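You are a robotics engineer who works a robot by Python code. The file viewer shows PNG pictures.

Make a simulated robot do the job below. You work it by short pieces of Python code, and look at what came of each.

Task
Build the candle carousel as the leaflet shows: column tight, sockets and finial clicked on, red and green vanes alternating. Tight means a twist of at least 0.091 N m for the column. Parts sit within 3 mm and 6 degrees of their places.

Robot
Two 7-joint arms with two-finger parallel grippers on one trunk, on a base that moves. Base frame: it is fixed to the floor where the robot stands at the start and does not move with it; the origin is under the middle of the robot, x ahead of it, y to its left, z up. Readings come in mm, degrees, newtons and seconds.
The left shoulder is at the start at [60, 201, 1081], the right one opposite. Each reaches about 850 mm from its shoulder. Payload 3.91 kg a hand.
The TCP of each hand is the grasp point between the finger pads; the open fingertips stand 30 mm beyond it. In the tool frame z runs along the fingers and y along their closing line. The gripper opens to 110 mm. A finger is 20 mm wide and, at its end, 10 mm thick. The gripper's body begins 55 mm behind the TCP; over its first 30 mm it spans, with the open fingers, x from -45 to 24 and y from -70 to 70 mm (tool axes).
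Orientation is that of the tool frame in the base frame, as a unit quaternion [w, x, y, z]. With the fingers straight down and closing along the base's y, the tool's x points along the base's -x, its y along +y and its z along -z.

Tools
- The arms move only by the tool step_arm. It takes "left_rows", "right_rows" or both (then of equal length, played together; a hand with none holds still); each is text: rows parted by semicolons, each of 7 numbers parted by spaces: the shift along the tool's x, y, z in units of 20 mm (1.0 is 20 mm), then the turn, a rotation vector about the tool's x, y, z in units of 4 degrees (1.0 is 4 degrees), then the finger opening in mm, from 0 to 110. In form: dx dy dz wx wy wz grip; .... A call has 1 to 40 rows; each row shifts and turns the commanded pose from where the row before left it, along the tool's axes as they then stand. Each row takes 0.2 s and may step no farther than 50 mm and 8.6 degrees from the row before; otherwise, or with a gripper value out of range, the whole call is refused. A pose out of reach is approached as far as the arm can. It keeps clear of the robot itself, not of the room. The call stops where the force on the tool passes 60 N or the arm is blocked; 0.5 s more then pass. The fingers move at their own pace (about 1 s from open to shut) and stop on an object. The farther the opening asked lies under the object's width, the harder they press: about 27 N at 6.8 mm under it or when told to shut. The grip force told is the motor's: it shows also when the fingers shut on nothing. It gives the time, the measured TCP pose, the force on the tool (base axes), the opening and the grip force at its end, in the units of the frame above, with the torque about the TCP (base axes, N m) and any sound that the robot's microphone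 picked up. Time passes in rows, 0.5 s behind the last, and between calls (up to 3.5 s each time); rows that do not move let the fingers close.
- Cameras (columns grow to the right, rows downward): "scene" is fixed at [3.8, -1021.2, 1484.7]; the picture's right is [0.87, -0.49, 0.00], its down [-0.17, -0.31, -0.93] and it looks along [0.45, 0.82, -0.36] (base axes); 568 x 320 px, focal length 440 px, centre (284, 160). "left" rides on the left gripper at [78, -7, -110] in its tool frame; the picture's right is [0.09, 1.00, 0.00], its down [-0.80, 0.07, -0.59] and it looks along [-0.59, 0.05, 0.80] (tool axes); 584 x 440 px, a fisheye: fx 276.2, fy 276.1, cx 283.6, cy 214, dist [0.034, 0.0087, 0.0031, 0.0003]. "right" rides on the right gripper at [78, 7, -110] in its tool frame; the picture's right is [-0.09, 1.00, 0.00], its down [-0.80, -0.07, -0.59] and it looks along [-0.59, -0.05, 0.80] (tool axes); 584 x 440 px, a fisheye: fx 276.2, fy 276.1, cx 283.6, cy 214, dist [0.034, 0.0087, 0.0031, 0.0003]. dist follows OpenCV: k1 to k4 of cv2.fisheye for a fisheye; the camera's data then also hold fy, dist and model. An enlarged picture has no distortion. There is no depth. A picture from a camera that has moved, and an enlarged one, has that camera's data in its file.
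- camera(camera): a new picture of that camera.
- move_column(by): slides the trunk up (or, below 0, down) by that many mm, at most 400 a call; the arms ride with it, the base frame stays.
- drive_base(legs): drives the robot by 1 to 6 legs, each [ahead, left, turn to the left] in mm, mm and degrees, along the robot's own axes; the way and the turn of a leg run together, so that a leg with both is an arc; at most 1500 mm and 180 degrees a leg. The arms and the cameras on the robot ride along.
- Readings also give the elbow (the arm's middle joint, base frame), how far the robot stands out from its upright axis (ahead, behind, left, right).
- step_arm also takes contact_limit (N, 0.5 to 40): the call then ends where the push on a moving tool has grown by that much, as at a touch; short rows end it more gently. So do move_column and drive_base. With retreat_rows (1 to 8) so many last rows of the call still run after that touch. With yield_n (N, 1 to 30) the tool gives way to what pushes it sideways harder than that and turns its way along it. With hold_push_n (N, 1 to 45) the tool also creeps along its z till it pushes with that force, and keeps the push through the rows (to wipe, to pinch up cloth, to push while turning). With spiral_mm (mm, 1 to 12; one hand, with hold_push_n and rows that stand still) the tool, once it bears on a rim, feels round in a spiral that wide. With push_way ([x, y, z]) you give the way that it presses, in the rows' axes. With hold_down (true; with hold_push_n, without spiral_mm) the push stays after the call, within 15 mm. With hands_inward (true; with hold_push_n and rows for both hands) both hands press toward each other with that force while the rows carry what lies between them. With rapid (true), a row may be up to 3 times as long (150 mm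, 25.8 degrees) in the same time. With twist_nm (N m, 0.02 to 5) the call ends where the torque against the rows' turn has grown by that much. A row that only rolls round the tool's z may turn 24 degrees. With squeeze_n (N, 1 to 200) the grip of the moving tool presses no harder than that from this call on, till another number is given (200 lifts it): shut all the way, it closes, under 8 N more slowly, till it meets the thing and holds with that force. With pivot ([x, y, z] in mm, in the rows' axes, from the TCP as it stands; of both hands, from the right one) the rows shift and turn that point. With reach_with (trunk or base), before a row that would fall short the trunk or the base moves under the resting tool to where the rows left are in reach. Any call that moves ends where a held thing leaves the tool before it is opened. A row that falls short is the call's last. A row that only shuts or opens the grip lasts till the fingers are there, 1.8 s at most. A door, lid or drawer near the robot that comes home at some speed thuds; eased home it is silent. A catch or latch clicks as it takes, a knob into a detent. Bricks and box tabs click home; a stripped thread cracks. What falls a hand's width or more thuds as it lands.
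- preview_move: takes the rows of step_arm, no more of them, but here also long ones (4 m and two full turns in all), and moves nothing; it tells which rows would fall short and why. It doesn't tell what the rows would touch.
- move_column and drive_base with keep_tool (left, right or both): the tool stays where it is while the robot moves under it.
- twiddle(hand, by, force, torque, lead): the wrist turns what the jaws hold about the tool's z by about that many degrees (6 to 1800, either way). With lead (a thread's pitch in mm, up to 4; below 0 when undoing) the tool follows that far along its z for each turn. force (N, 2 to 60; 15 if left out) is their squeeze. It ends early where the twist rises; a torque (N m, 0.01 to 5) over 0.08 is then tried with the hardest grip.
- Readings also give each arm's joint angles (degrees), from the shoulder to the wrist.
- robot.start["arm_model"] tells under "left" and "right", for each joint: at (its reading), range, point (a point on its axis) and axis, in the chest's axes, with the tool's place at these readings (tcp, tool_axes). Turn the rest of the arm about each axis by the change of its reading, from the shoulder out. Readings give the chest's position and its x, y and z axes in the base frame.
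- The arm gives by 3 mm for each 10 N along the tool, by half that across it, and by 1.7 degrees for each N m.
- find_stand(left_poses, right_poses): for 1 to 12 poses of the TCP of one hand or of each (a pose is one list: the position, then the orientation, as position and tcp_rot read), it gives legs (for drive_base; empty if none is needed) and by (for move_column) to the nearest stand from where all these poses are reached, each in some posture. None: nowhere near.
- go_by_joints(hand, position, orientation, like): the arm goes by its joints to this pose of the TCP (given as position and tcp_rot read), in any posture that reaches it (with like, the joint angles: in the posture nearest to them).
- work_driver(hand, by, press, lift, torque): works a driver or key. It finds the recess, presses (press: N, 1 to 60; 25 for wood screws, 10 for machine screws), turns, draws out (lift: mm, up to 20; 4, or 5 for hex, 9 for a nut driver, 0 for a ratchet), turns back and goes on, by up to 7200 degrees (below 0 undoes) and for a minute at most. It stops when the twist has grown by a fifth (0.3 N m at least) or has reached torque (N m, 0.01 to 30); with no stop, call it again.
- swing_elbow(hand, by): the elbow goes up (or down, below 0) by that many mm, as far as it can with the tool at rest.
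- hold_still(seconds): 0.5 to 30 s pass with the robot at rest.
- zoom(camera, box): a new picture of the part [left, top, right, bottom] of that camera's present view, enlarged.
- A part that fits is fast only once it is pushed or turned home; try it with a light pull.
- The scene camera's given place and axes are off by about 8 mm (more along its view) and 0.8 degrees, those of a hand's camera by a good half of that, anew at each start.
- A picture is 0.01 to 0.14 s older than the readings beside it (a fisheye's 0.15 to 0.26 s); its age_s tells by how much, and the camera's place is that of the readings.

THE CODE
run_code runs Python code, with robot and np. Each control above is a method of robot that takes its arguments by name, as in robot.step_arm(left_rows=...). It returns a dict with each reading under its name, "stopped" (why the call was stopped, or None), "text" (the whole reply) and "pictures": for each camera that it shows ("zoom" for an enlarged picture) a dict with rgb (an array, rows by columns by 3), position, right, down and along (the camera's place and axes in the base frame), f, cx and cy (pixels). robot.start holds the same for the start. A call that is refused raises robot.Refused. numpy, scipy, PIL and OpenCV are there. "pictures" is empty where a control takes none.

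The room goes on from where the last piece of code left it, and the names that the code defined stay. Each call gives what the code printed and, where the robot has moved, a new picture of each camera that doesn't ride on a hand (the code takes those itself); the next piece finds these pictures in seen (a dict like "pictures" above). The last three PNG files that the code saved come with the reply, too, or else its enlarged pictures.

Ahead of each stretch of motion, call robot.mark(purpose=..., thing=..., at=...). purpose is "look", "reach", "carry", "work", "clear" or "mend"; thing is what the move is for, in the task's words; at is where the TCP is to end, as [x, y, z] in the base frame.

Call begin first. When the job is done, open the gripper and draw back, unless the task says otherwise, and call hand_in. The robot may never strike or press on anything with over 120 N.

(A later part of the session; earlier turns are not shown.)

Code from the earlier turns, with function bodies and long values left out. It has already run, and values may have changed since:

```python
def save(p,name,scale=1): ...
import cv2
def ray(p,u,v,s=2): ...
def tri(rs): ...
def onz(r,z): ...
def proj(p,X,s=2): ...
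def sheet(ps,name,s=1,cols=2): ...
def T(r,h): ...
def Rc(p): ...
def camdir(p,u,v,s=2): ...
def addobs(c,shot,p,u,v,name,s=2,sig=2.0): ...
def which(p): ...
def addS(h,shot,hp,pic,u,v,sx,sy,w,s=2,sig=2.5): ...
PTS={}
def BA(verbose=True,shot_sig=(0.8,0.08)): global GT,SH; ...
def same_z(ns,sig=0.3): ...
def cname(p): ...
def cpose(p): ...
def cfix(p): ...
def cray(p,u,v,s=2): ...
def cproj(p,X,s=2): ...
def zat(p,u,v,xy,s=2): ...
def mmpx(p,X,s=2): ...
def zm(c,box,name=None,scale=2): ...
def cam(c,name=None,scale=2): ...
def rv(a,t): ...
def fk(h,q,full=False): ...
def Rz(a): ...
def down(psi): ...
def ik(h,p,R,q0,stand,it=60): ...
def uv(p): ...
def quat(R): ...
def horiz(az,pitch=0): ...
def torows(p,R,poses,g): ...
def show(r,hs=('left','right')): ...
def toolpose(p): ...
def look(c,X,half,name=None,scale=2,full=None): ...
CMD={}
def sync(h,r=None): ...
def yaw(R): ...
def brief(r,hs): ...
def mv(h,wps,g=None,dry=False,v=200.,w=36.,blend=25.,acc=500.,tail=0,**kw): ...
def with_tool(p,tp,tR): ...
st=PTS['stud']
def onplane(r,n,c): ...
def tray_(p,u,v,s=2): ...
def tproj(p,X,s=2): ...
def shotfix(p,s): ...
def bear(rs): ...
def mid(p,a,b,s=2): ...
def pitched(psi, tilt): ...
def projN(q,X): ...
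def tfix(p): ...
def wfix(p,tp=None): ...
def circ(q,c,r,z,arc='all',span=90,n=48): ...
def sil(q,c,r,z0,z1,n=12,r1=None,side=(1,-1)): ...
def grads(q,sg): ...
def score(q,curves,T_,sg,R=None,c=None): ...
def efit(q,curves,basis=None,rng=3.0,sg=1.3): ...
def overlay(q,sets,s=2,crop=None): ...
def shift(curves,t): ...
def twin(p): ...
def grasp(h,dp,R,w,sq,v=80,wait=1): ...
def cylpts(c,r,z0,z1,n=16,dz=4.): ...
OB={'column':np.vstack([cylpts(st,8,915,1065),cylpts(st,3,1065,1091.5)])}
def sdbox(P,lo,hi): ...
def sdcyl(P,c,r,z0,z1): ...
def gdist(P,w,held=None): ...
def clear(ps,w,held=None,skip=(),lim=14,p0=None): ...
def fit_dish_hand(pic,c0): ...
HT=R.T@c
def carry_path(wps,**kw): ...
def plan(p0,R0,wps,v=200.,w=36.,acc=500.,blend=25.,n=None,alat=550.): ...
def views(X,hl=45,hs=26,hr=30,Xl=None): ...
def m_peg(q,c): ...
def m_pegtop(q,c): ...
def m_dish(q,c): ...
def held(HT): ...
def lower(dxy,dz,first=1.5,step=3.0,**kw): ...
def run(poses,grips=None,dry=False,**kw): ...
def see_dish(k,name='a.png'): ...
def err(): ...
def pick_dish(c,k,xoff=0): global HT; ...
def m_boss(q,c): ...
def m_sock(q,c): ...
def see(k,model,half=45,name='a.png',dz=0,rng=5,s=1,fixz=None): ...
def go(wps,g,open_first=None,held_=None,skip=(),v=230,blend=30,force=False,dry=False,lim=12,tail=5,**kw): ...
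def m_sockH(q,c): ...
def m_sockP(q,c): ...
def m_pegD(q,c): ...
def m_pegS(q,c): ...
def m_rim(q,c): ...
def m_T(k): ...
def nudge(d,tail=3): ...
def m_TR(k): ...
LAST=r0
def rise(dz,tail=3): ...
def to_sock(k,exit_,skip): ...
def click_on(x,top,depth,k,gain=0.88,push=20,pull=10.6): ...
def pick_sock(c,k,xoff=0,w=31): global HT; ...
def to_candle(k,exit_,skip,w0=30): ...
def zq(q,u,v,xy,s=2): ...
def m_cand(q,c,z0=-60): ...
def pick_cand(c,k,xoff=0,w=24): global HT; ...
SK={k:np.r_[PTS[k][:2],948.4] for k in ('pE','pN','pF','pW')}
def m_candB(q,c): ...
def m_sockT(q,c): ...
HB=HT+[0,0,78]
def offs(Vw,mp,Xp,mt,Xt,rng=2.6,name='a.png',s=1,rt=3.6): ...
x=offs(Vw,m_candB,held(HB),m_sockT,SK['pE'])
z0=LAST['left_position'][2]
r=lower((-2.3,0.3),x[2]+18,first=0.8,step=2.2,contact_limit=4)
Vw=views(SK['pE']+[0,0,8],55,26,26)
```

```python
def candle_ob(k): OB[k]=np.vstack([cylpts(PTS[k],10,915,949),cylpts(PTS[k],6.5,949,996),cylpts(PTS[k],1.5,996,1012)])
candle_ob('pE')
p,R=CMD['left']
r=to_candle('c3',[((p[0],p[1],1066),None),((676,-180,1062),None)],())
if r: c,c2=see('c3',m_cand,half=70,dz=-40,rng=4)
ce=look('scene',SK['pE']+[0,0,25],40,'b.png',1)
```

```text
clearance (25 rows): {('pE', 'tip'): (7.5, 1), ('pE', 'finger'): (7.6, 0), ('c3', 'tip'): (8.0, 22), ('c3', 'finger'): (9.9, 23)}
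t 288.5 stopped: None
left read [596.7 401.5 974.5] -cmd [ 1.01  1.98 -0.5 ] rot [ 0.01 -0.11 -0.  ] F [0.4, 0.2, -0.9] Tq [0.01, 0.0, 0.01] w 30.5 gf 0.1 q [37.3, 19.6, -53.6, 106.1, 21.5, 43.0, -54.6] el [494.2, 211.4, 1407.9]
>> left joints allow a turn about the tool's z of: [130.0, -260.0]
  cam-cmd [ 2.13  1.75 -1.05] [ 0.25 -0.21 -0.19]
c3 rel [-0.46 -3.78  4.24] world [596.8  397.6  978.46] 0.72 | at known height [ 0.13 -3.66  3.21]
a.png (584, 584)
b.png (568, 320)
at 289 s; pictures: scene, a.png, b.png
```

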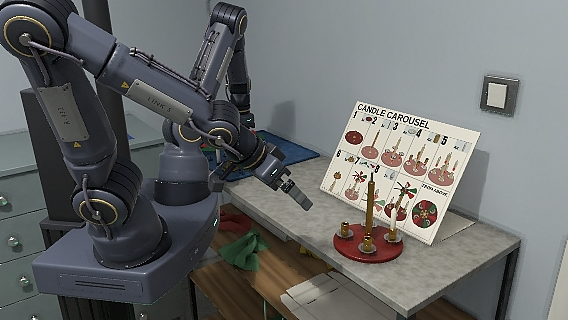

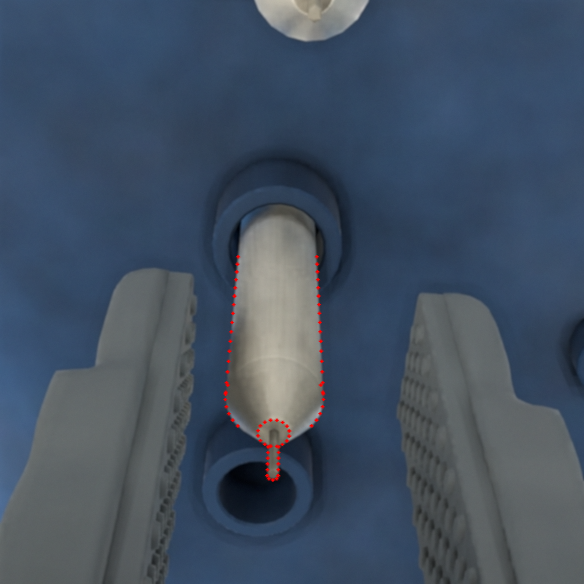

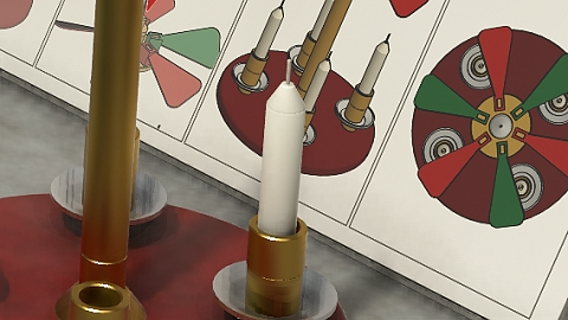

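```python
for k in ('c1','c2'): PTS[k]=PTS[k]+[0,-1.8,0]
ok=pick_cand((c+c2)/2,'c3',w=27)
p,R=CMD['left'];Rt=down(88.9)
tgt=SK['pN']+[0,0,78+5]-Rt@HT-0.7*err()+[1.0,0.5,1.5]
robot.mark(purpose='carry',thing='candle',at=[587.6,-339.5,988])
r=None
if ok: r=go([(p+[0,0,55],None),((605,280,1040),down(178)),((575,-200,1060),Rt),((578,-338,1060),None),((tgt[0],tgt[1],1035),None),(tgt,None)],0,held_=[((0,0),6.5,-24,55)],skip=('pN',))
if r:
    HB=HT+[0,0,78];Vw=views(SK['pN']+[0,0,8],55,26,30);x=offs(Vw,m_candB,held(HB),m_sockT,SK['pN'])
```

```text
t 290.8 stopped: None
left read [596.  396.6 954.8] -cmd [0.47 0.8  0.08] rot [ 0.1   0.24 -0.12] F [0.4, 0.7, 2.2] Tq [0.04, 0.01, 0.0] w 12.2 gf 14.5 q [39.4, 22.3, -51.2, 107.0, 24.1, 40.3, -56.1] el [505.0, 213.6, 1396.2]
>> left joints allow a turn about the tool's z of: [140.0, -260.0]
  cam-cmd [ 1.41  1.18 -0.35] [ 0.25  0.15 -0.2 ]
in tool [  2.28  -0.46 -25.04] 0.555649348174412
b.png (584, 584)
clearance (25 rows): {}
t 297.8 stopped: None
left read [ 588.6 -341.5 1007.9] -cmd [ 0.25  0.44 -0.06] rot [ 0.24 -0.25  0.05] F [0.3, -0.5, 0.5] Tq [0.03, 0.01, 0.01] w 12.2 gf 14.2 q [-28.0, 59.1, -9.6, 63.7, -11.5, 65.8, -24.7] el [473.5, -79.1, 1341.7]
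>> left joints allow a turn about the tool's z of: [160.0, -230.0]
  cam-cmd [ 0.52  0.97 -0.57] [ 0.18 -0.28  0.1 ]
left part [ 0.09 -1.03  0.46] 0.72 target [ 0.85  1.71 -0.68] 0.62 lateral -0.18 along [-1.  -0.1  0. ]
scene part [ 0.23 -1.86 -2.13] 0.82 target [ 0.04 -0.21 -0.22] 0.59 lateral 1.70 along [ 0.76 -0.65  0.  ]
right part [-1.32 -3.38 -1.84] 0.71 target [ 1.36 -0.33  2.31] 0.63 lateral 2.73 along [-0.09 -1.    0.  ]
part - target [ 0.32 -2.67  4.74] res [ 0.19  0.21  0.29  0.25 -0.1  -0.4 ]
a.png (1168, 1168) 584 584
at 298 s; pictures: scene, b.png, a.png
```

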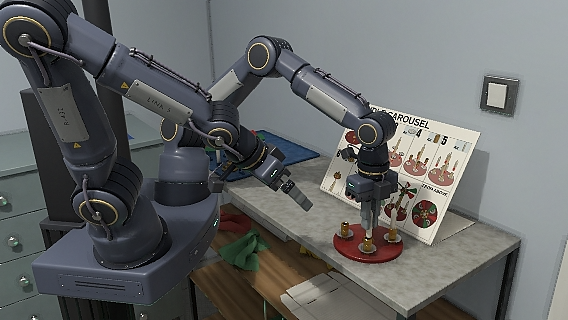

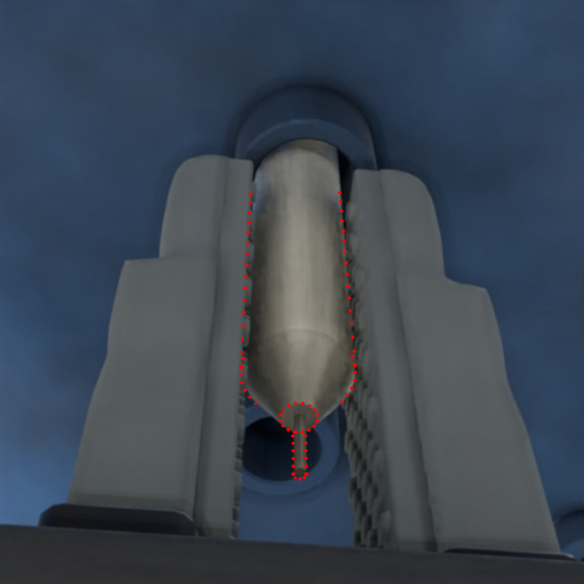

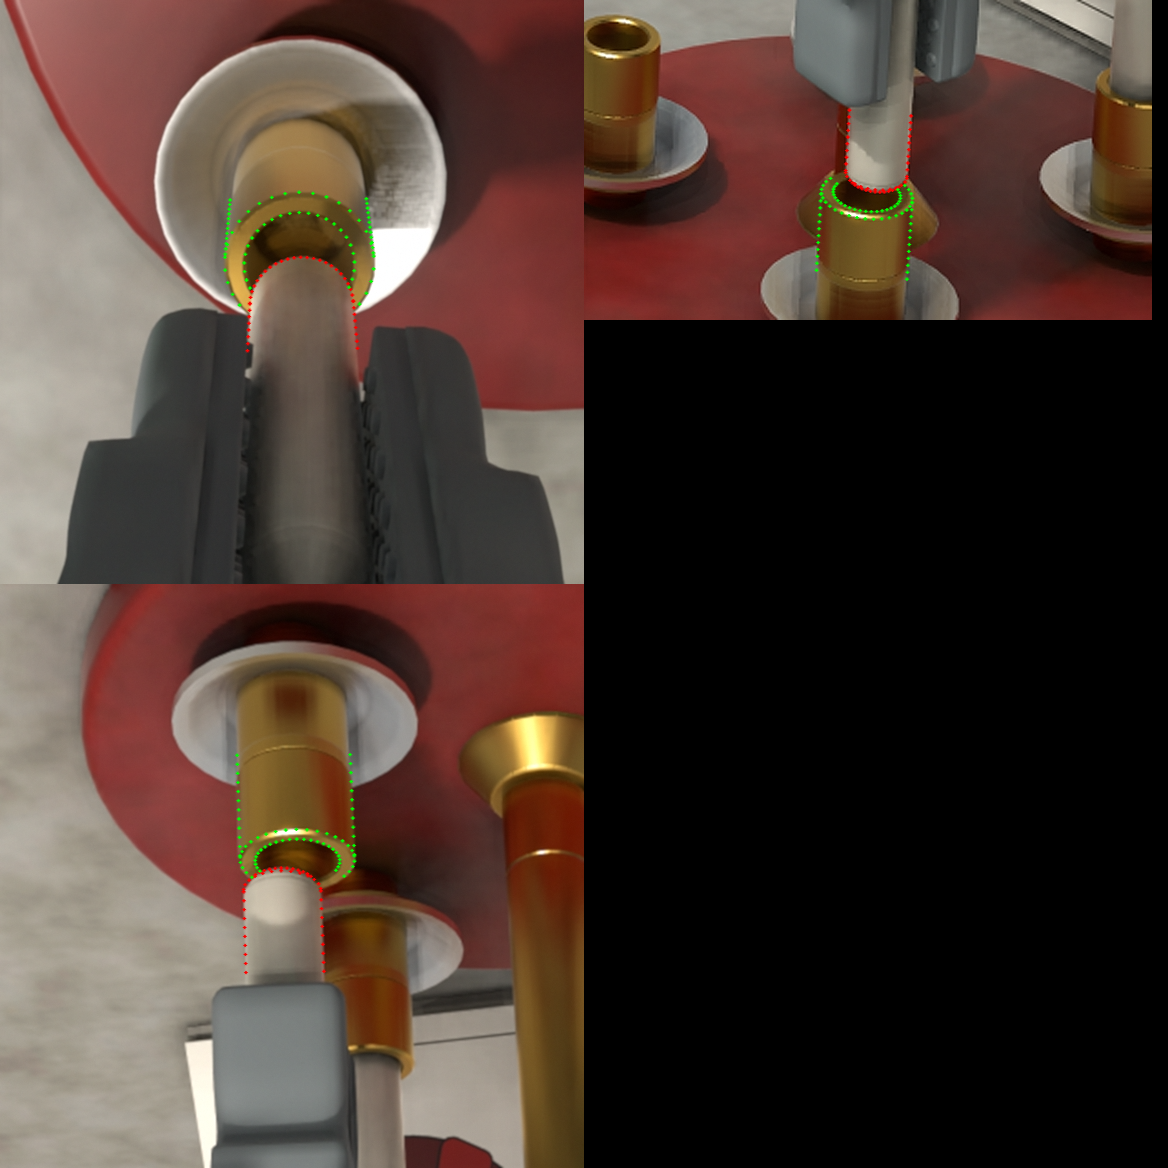

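```python
def put_cand(x,gain=0.88):
    z0=LAST['left_position'][2]
    r=lower(-x[:2]*gain,x[2]+17.5,first=0.8,step=2.2,contact_limit=4)
    d=z0-r['left_position'][2]-x[2];print('depth',d);return d
d=put_cand(x)
Vw=views(SK['pN']+[0,0,8],55,26,30);sheet([Vw['left'],Vw['scene']],'a.png')
```

```text
t 300.8 stopped: stopped in row 11 (left hand): the force on the tool changed by as much as was asked; the commanded pose now lies on the row's line, as far along as the tool got
left read [ 587.1 -339.6  987.7] -cmd [-0.97 -0.01  1.98] rot [ 0.24 -0.25  0.05] F [0.4, -0.1, -0.7] Tq [-0.06, 0.01, -0.02] w 12.2 gf 14.2 q [-27.4, 60.2, -9.7, 65.5, -11.7, 62.8, -24.5] el [472.7, -83.2, 1336.2]
>> left joints allow a turn about the tool's z of: [170.0, -230.0] | stopped in row 11 (left hand): the force on the tool changed by as much as was asked; the commanded pose now lies on the row's line, as far along as the tool got
  cam-cmd [-0.04  0.57  1.34] [ 0.21 -0.35  0.04]
  resync [ 587.57 -339.31  987.38]
  cmd kept [ 588.07 -339.59  987.69]
depth 15.459204825093472
a.png (1168, 584) 584 584
at 301 s; pictures: scene, a.png
```

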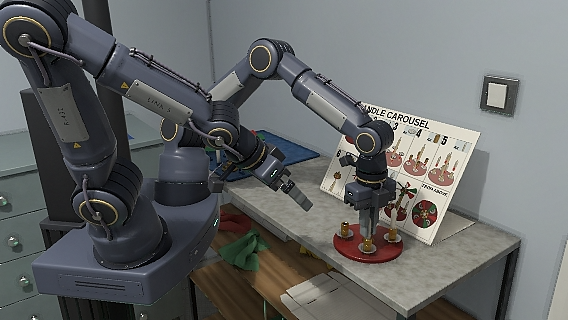

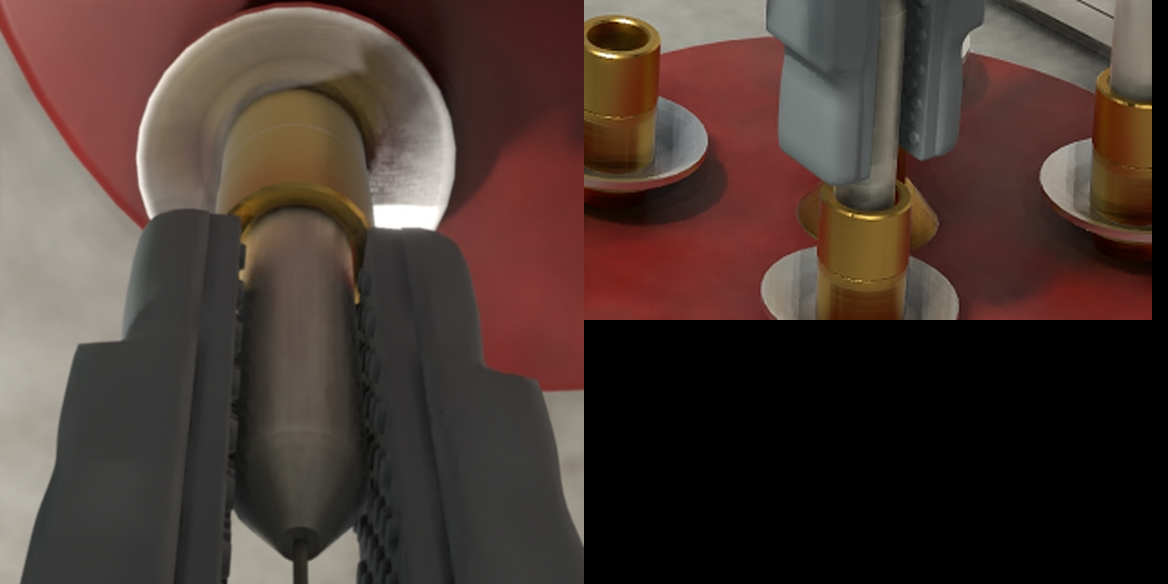

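```python
def pick_cand(c,k,xoff=0,w=26):
    global HT
    R=CMD['left'][1]
    r=grasp('left',c+[0,0,-24]-R[:,0]*xoff,R,w,15);OB.pop(k,None)
    pic=zm('left',[215,125,355,265]);q=twin(pic);c0=R@np.array([xoff,0,-23.3]);cv=[circ(q,c0,2.0,-9,n=16),circ(q,c0,0.65,0,'far',n=8)]+sil(q,c0,0.65,-6,0,6)
    t,s,v=efit(q,cv,basis=np.eye(3)[:2],rng=3);HT=R.T@(c0+t);print('in tool',HT,s)
    save(overlay(q,[(shift(cv,t),(255,0,0))],1),'b.png')
    return 10<r['left_grip_width']<14
candle_ob('pN')
p,R=CMD['left']
r=to_candle('c2',[((p[0],p[1],1068),None),((572,-300,1068),None),((572,-200,1064),None)],())
if r:
    c,c2=see('c2',m_cand,half=70,dz=-40,rng=4,name='c.png')
    ok=np.abs(c[:2]).max()<5 and pick_cand((c+c2)/2,'c2')
    p,R=CMD['left'];Rt=down(188.8)
    tgt=SK['pF']+[0,0,78+5]-Rt@HT-0.7*err()+[0.7,0.5,1.0]
    robot.mark(purpose='carry',thing='candle',at=[664,-252.5,988])
    r=None
    if ok: r=go([(p+[0,0,55],None),((590,280,1035),None),((tgt[0],tgt[1]+50,1035),Rt),((tgt[0],tgt[1],1030),None),(tgt,None)],0,held_=[((0,0),6.5,-24,55)],skip=('pF',))
    if r:
        HB=HT+[0,0,78];Vw=views(SK['pF']+[0,0,8],55,26,26);x=offs(Vw,m_candB,held(HB),{'left':m_sockT,'right':m_sockT},SK['pF'])
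```

```text
clearance (27 rows): {('pN', 'tip'): (8.0, 0), ('pN', 'finger'): (8.0, 0), ('column', 'finger'): (9.7, 4), ('c2', 'tip'): (6.2, 24), ('c2', 'finger'): (8.4, 25)}
t 308.4 stopped: None
left read [543.5 390.7 976.4] -cmd [-0.53 -0.11  1.4 ] rot [ 0.14 -0.34 -0.23] F [0.0, 0.0, -0.9] Tq [0.0, -0.03, 0.0] w 30.2 gf 0.0 q [-30.1, -22.8, -102.8, 115.4, -39.0, 44.6, -7.7] el [327.6, 333.7, 1400.5]
>> left joints allow a turn about the tool's z of: [190.0, -200.0]
  cam-cmd [0.02 0.54 0.78] [ 0.21 -0.24 -0.45]
c2 rel [-0.74 -0.95  2.38] world [543.04 390.07 978.47] 0.69 | at known height [-0.18 -0.83  1.43]
c.png (584, 584)
t 311.0 stopped: None
left read [544.2 391.3 954.5] -cmd [0.63 1.38 1.59] rot [-0.11 -0.01 -0.23] F [0.6, -0.9, -0.2] Tq [0.0, -0.04, 0.02] w 12.2 gf 13.0 q [-36.0, -25.4, -108.6, 115.7, -43.5, 42.5, -4.2] el [336.1, 350.3, 1390.8]
>> left joints allow a turn about the tool's z of: [190.0, -200.0]
  cam-cmd [0.99 0.61 2.09] [ 0.18 -0.11 -0.27]
in tool [  0.75  -0.12 -23.3 ] 0.5412534695874419
b.png (584, 584)
clearance (20 rows): {}
t 316.6 stopped: None
left read [ 665.1 -252.8 1007.7] -cmd [ 0.3  -0.29 -0.11] rot [ 0.14 -0.33  0.15] F [0.1, 0.1, -0.6] Tq [0.0, -0.04, 0.03] w 12.2 gf 12.8 q [-28.5, 54.0, -30.4, 72.0, 4.6, 61.3, 53.6] el [467.2, -59.0, 1363.3]
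>> left joints allow a turn about the tool's z of: [260.0, -140.0]
  cam-cmd [ 0.2  -0.16 -0.92] [ 0.28 -0.22  0.11]
left part [ 0.49 -0.13  0.2 ] 0.79 target [-0.27  1.36  0.05] 0.56 lateral 1.87 along [ 0.27 -0.96  0.  ]
right part [ 0.36 -1.43  0.36] 0.78 target [ 1.26 -0.36  2.47] 0.62 lateral 1.70 along [ 0.14 -0.99  0.  ]
part - target [ 1.05 -1.63  4.5 ] res [-0.03 -0.01  0.05  0.01]
a.png (1168, 1168) 584 584
at 317 s; pictures: scene, c.png, b.png, a.png
```

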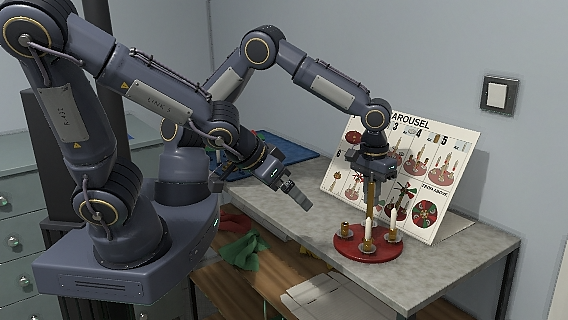

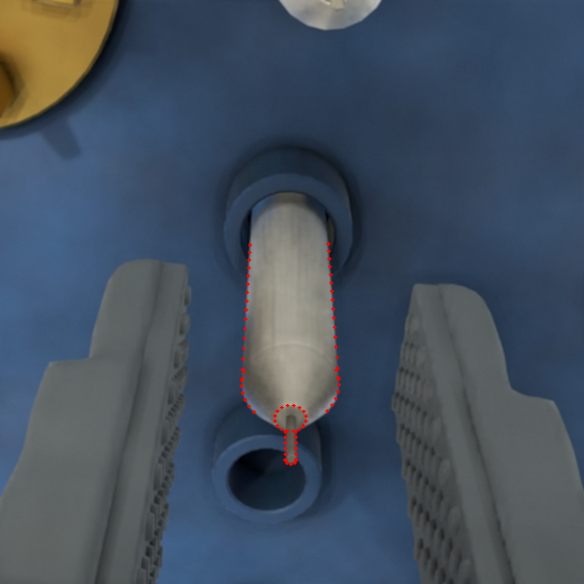

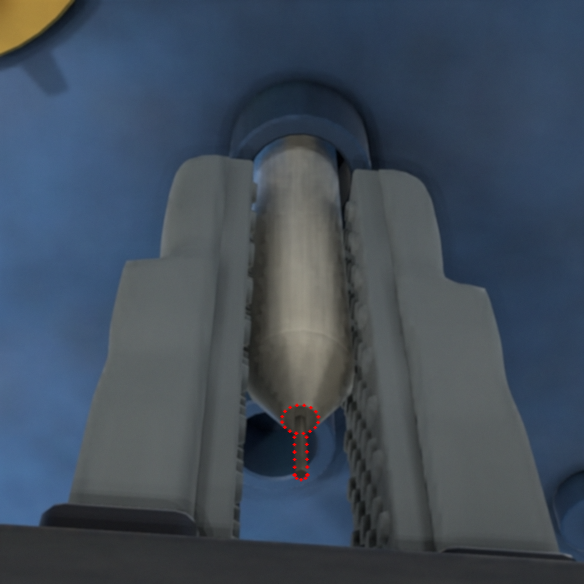

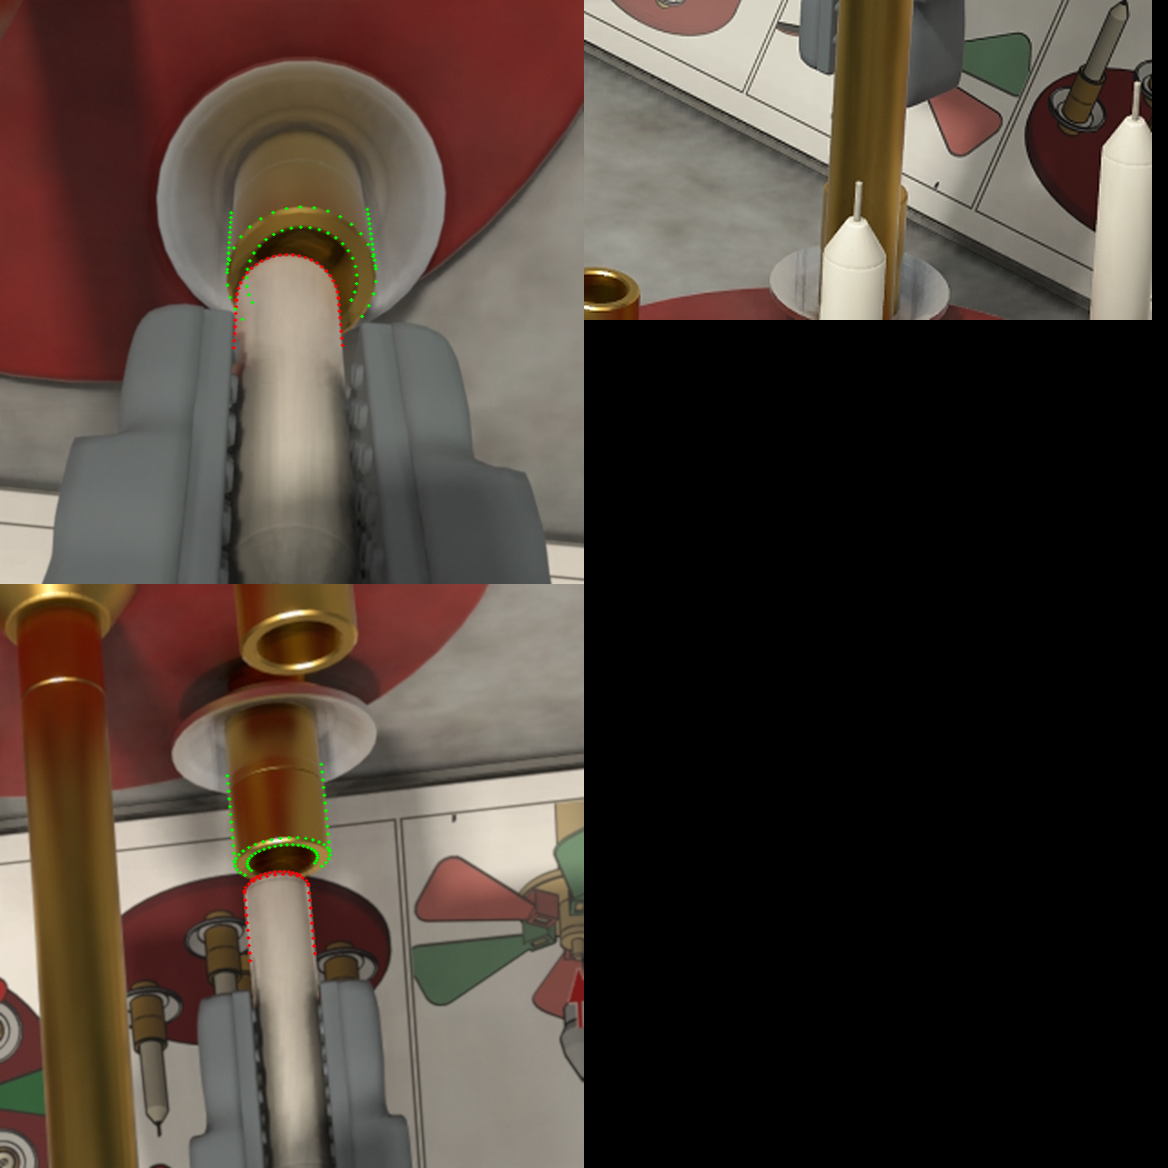

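```python
d=put_cand(x)
if d>13:
    candle_ob('pF')
    p,R=CMD['left']
    r=to_candle('c1',[((p[0]+1,p[1],1064),None),((p[0],p[1]+60,1062),None),((590,130,1050),down(187))],())
    if r: c,c2=see('c1',m_cand,half=70,dz=-40,rng=4)
```

```text
t 319.3 stopped: None
left read [ 664.2 -251.   988.9] -cmd [0.33 0.07 3.09] rot [ 0.03 -0.34  0.15] F [-0.2, -0.7, 3.1] Tq [-0.06, 0.02, -0.02] w 12.2 gf 13.1 q [-27.7, 55.3, -30.0, 73.5, 5.0, 58.3, 53.4] el [471.1, -63.6, 1356.6]
>> left joints allow a turn about the tool's z of: [260.0, -150.0]
  cam-cmd [1.65 0.09 1.76] [ 0.22 -0.22  0.04]
depth 14.297455970596356
clearance (23 rows): {('pF', 'tip'): (7.1, 0), ('pF', 'finger'): (7.1, 0), ('c1', 'tip'): (6.2, 20), ('c1', 'finger'): (8.4, 21)}
t 326.1 stopped: None
left read [491.7 383.9 979.5] -cmd [-0.75 -0.47  4.5 ] rot [ 0.24 -0.21 -0.12] F [0.4, -0.7, 0.6] Tq [0.04, -0.03, 0.0] w 30.3 gf 0.1 q [-15.1, -45.1, -79.5, 122.8, -63.2, 60.7, 7.5] el [219.6, 385.9, 1332.6]
>> left joints allow a turn about the tool's z of: [190.0, -210.0]
  cam-cmd [-0.25  1.27  2.67] [ 0.44 -0.18 -0.27]
c1 rel [ 0.18 -1.45  1.17] world [492.12 383.32 979.76] 0.7 | at known height [ 1.44 -1.16 -1.02]
a.png (584, 584)
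at 326 s; pictures: scene, a.png
```

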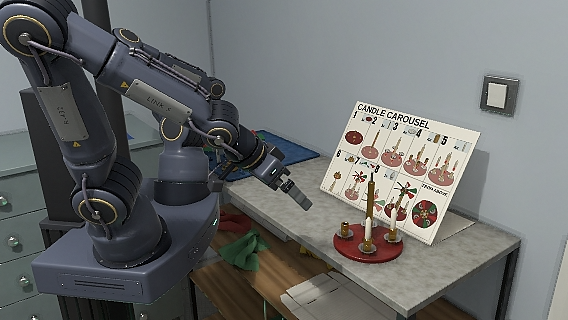

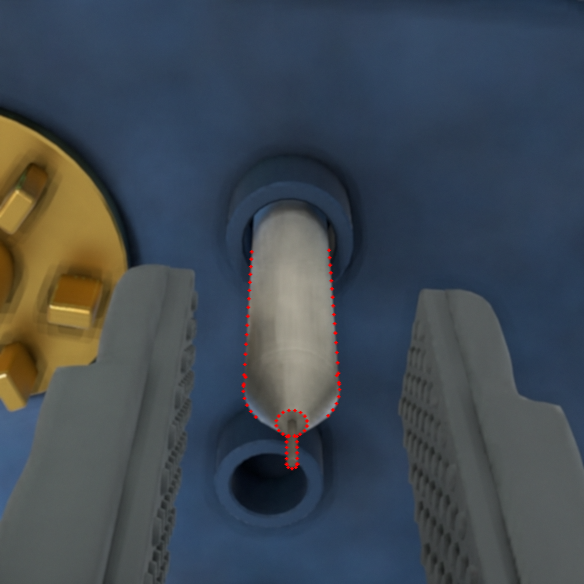

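```python
ok=pick_cand((c+c2)/2,'c1',xoff=-3)
p,R=CMD['left'];Rt=down(139.2)
tgt=SK['pW']+[0,0,78+5]-Rt@HT-0.7*err()+[0.5,0.5,1.0]
robot.mark(purpose='carry',thing='candle',at=[580,-256,988])
r=None
if ok: r=go([(p+[0,0,60],None),((580,130,1035),down(175)),((tgt[0]-6,tgt[1]+55,1033),Rt),((tgt[0]-2,tgt[1]+2,1028),None),(tgt,None)],0,held_=[((-3,0),6.5,-24,55)],skip=('pW',),v=210)
if r:
    HB=HT+[0,0,78];Vw=views(SK['pW']+[0,0,8],55,26,30);x=offs(Vw,m_candB,held(HB),m_sockT,SK['pW'])
```

```text
t 328.3 stopped: None
left read [489.6 382.3 954.9] -cmd [-0.68 -0.4   3.82] rot [ 0.11  0.01 -0.12] F [-0.4, 0.1, 0.1] Tq [0.03, -0.02, 0.04] w 11.9 gf 13.6 q [-18.3, -45.8, -85.2, 123.8, -66.7, 57.4, 9.6] el [229.3, 394.0, 1326.0]
>> left joints allow a turn about the tool's z of: [190.0, -210.0]
  cam-cmd [-0.17  0.65  2.92] [ 0.25 -0.02 -0.36]
in tool [ -3.05  -0.01 -23.3 ] 0.5251219329120941
b.png (584, 584)
clearance (21 rows): {('column', 'body'): (7.9, 19)}
t 334.2 stopped: None
left read [ 578.3 -255.  1009.5] -cmd [-2.38  0.38  2.76] rot [ 0.17 -0.19 -0.06] F [0.4, -0.1, 0.0] Tq [0.02, 0.01, 0.01] w 12.3 gf 13.5 q [-40.5, 50.1, -32.9, 86.2, 6.5, 54.9, 10.2] el [415.1, -56.9, 1397.5]
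>> left joints allow a turn about the tool's z of: [220.0, -200.0]
  cam-cmd [-3.11 -0.12  1.03] [ 0.25 -0.33 -0.1 ]
left part [-0.32 -0.12 -0.09] 0.8 target [-1.43  1.91 -1.04] 0.55 lateral 1.75 along [-0.56 -0.83  0.  ]
scene part [0.13 0.26 0.51] 0.65 target [-0.19 -0.07 -0.3 ] 0.74 lateral -1.83 along [ 0.8  -0.61  0.  ]
right part [ 0.44 -1.93  0.23] 0.71 target [ 1.4  -0.35  2.19] 0.65 lateral 0.95 along [ 0.16 -0.99  0.  ]
part - target [-2.08 -0.89  7.03] res [ 0.23  0.6   0.72  0.04 -0.39 -0.49]
a.png (1168, 1168) 584 584
at 334 s; pictures: scene, b.png, a.png
```

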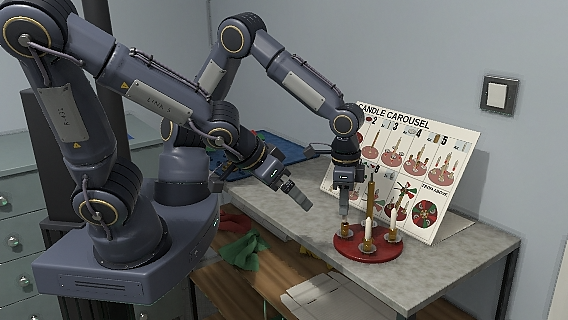

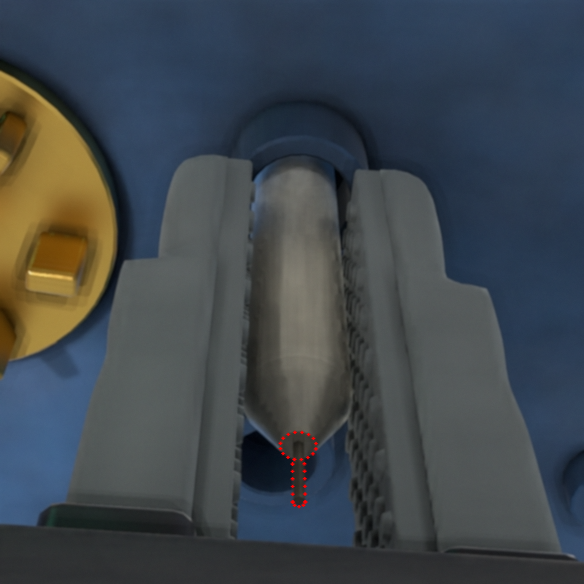

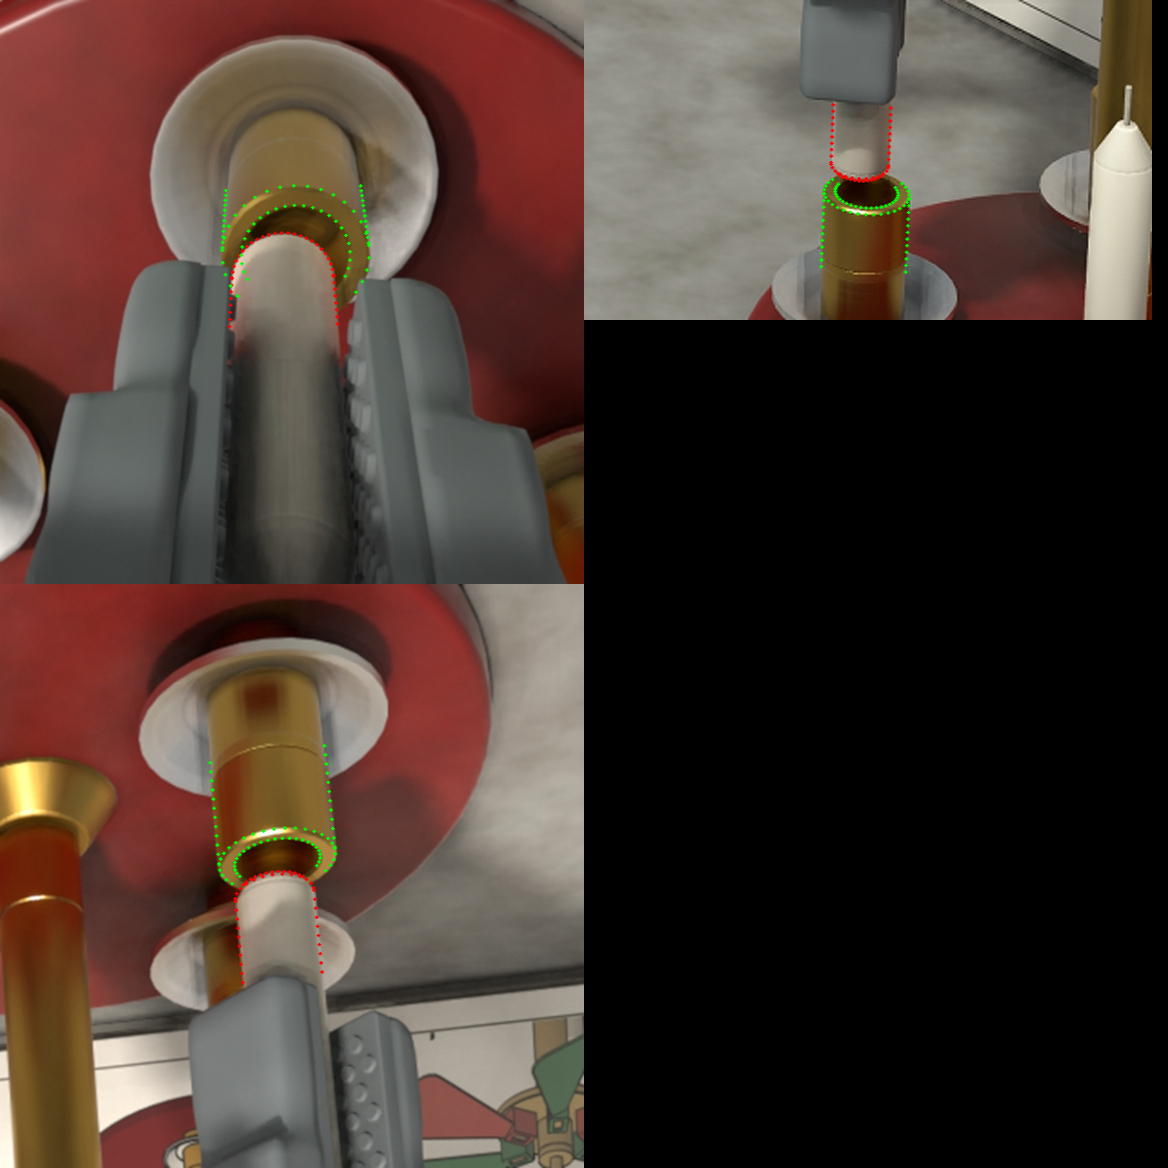

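```python
LAST=robot.hold_still(seconds=1.0);print(LAST['left_position'],LAST['left_joint angles'])
Vw=views(SK['pW']+[0,0,8],55,26,30);x=offs(Vw,m_candB,held(HB),m_sockT,SK['pW'])
```

```text
[578.3, -255.2, 1009.4] [-40.5, 50.2, -32.9, 86.1, 6.5, 54.9, 10.2]
left part [-0.33 -0.12 -0.1 ] 0.81 target [-1.38  0.33 -0.61] 0.58 lateral 0.59 along [-0.56 -0.83  0.  ]
scene part [0.12 0.34 0.61] 0.65 target [-0.2  -0.06 -0.3 ] 0.74 lateral -1.82 along [ 0.8  -0.61  0.  ]
right part [ 0.43 -0.12  0.72] 0.7 target [ 1.41 -0.51  2.17] 0.64 lateral -0.70 along [ 0.16 -0.99  0.  ]
part - target [-1.73  0.44  6.49] res [ 0.03  0.19  0.17 -0.1  -0.01 -0.04]
a.png (1168, 1168) 584 584
at 335 s; pictures: scene, a.png
```

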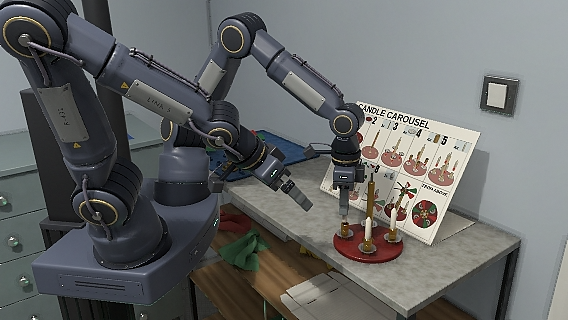

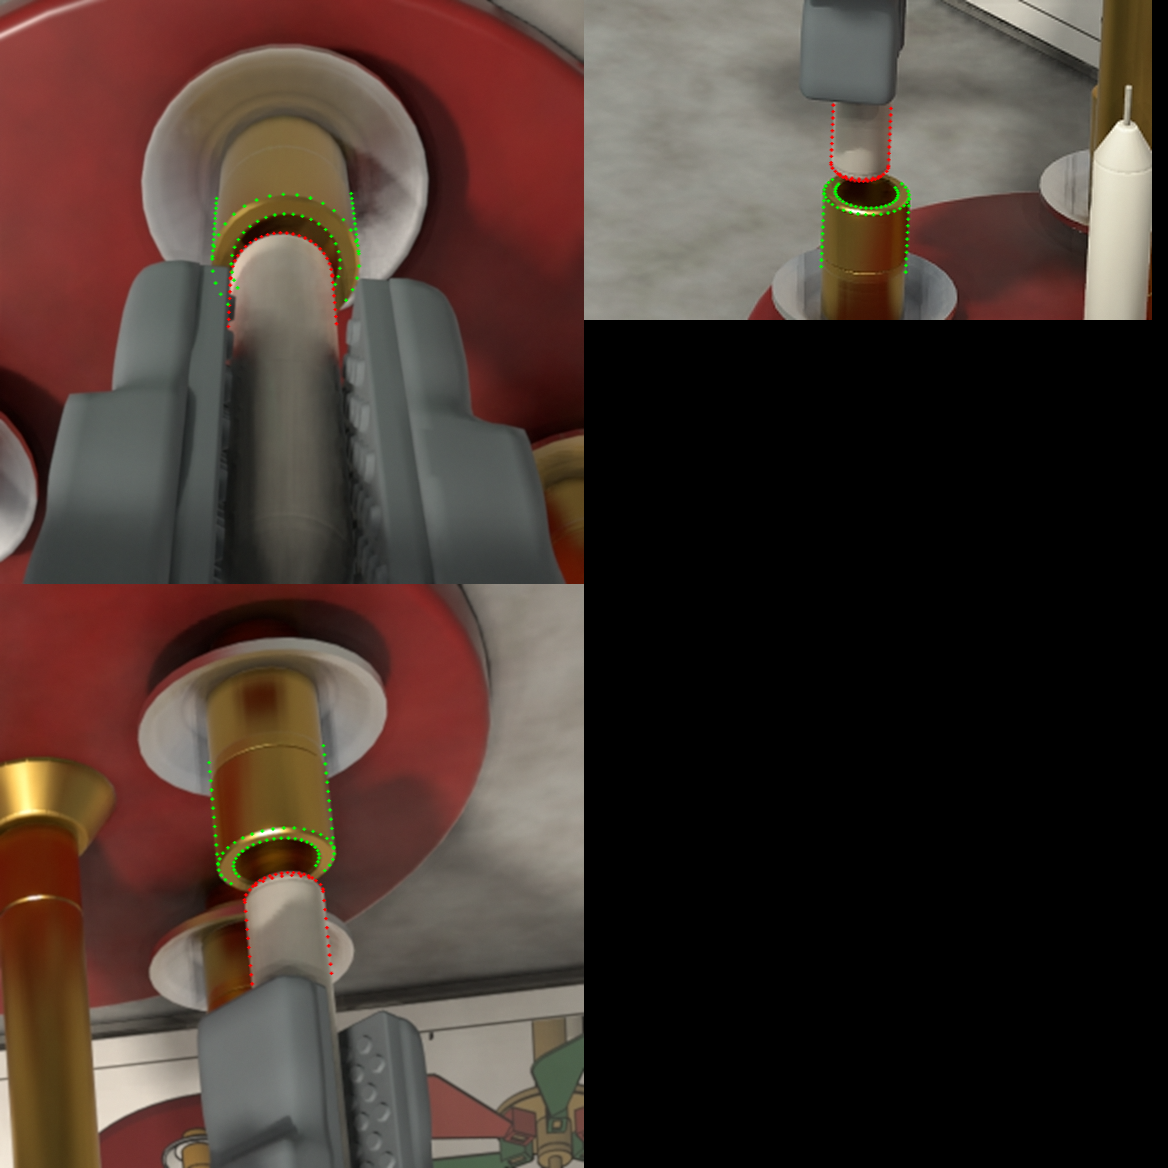

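```python
def settle(t=0.8):
    global LAST
    LAST=robot.hold_still(seconds=t);return LAST
d=put_cand(x,gain=0.97)
Vw=views(SK['pW']+[0,0,8],55,26,30);sheet([Vw['left'],Vw['right']],'a.png')
```

```text
t 338.2 stopped: stopped in row 12 (left hand): the force on the tool changed by as much as was asked; the commanded pose now lies on the row's line, as far along as the tool got
left read [ 581.6 -255.5  987.1] -cmd [-0.76  0.31  4.35] rot [ 0.07 -0.15 -0.06] F [-1.0, 0.6, -0.5] Tq [-0.06, 0.06, 0.0] w 12.3 gf 13.5 q [-38.9, 52.3, -32.0, 86.5, 6.9, 52.2, 9.6] el [422.8, -65.8, 1383.2]
>> left joints allow a turn about the tool's z of: [220.0, -200.0] | stopped in row 12 (left hand): the force on the tool changed by as much as was asked; the commanded pose now lies on the row's line, as far along as the tool got
  cam-cmd [-0.22 -0.02  3.67] [ 0.16 -0.04 -0.07]
  resync [ 581.87 -255.67  986.76]
  cmd kept [ 582.36 -255.81  984.98]
depth 15.807838196331307
a.png (1168, 584) 584 584
at 338 s; pictures: scene, a.png
```

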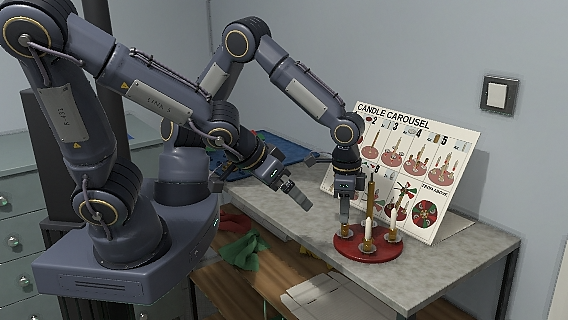

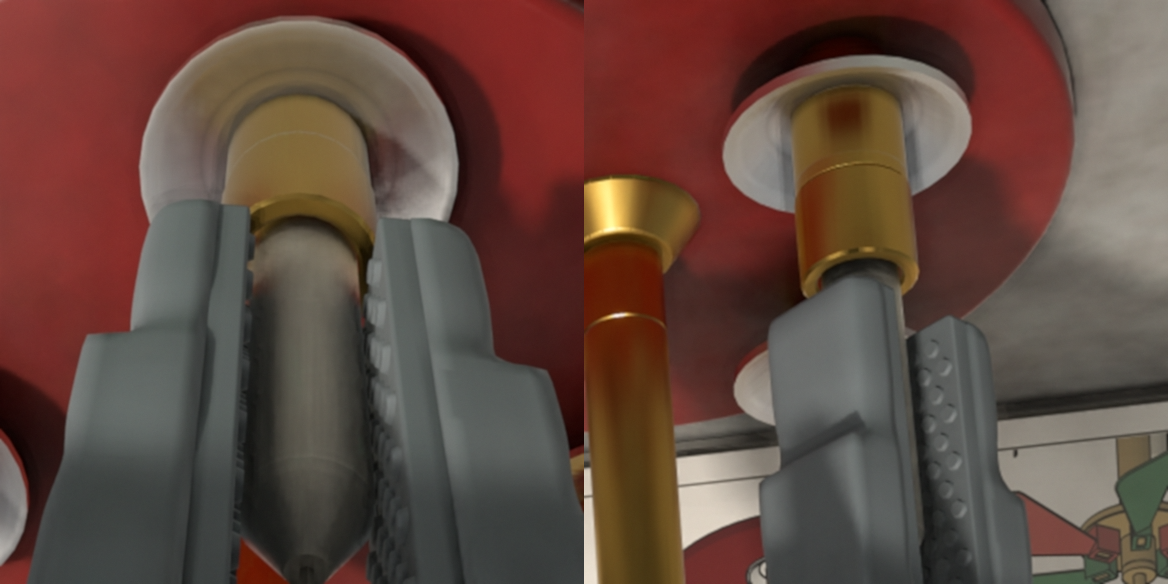

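```python
_go=go
def go(*a,**k):
    k.setdefault('tail',0);r=_go(*a,**k)
    if r: r=settle(0.9);print('settled',r['left_position'],'err',err())
    return r
candle_ob('pW')
p,R=CMD['left'];d=PTS['hub'];pre=np.array([d[0],d[1]-1.5,968])
robot.mark(purpose='reach',thing='hub',at=[float(d[0]),float(d[1]),947])
r=go([((p[0]-2,p[1]+2,1010),None),((p[0]-40,p[1]+35,1025),None),((585,120,1030),down(178)),((pre[0]+4,pre[1]-8,1005),down(187.3)),(pre,None)],32,open_first=30,skip=('hub',),v=210)
if r:
    hp=look('left',PTS['hub']+[0,0,-20],70,'a.png')
    look('scene',st+[0,0,70],75,'b.png')
```

```text
clearance (21 rows): {('column', 'body'): (6.8, 0), ('pW', 'tip'): (6.8, 0), ('pW', 'finger'): (6.8, 0)}
t 343.9 stopped: None
left read [512.2 327.8 969.8] -cmd [ 0.26 -0.38  1.8 ] rot [ 0.01 -0.23  0.04] F [0.4, -0.4, -0.4] Tq [-0.01, -0.02, -0.03] w 32.2 gf 0.0 q [-21.2, -37.3, -81.3, 128.9, -61.5, 53.7, 18.9] el [260.9, 379.3, 1359.5]
>> left joints allow a turn about the tool's z of: [200.0, -200.0]
  cam-cmd [ 0.73 -0.16  2.05] [ 0.15 -0.31 -0.01]
settled [512.2, 327.9, 969.9] err [ 0.51 -0.17  1.99]
a.png (1168, 1168)
b.png (1136, 640)
at 345 s; pictures: scene, a.png, b.png
```

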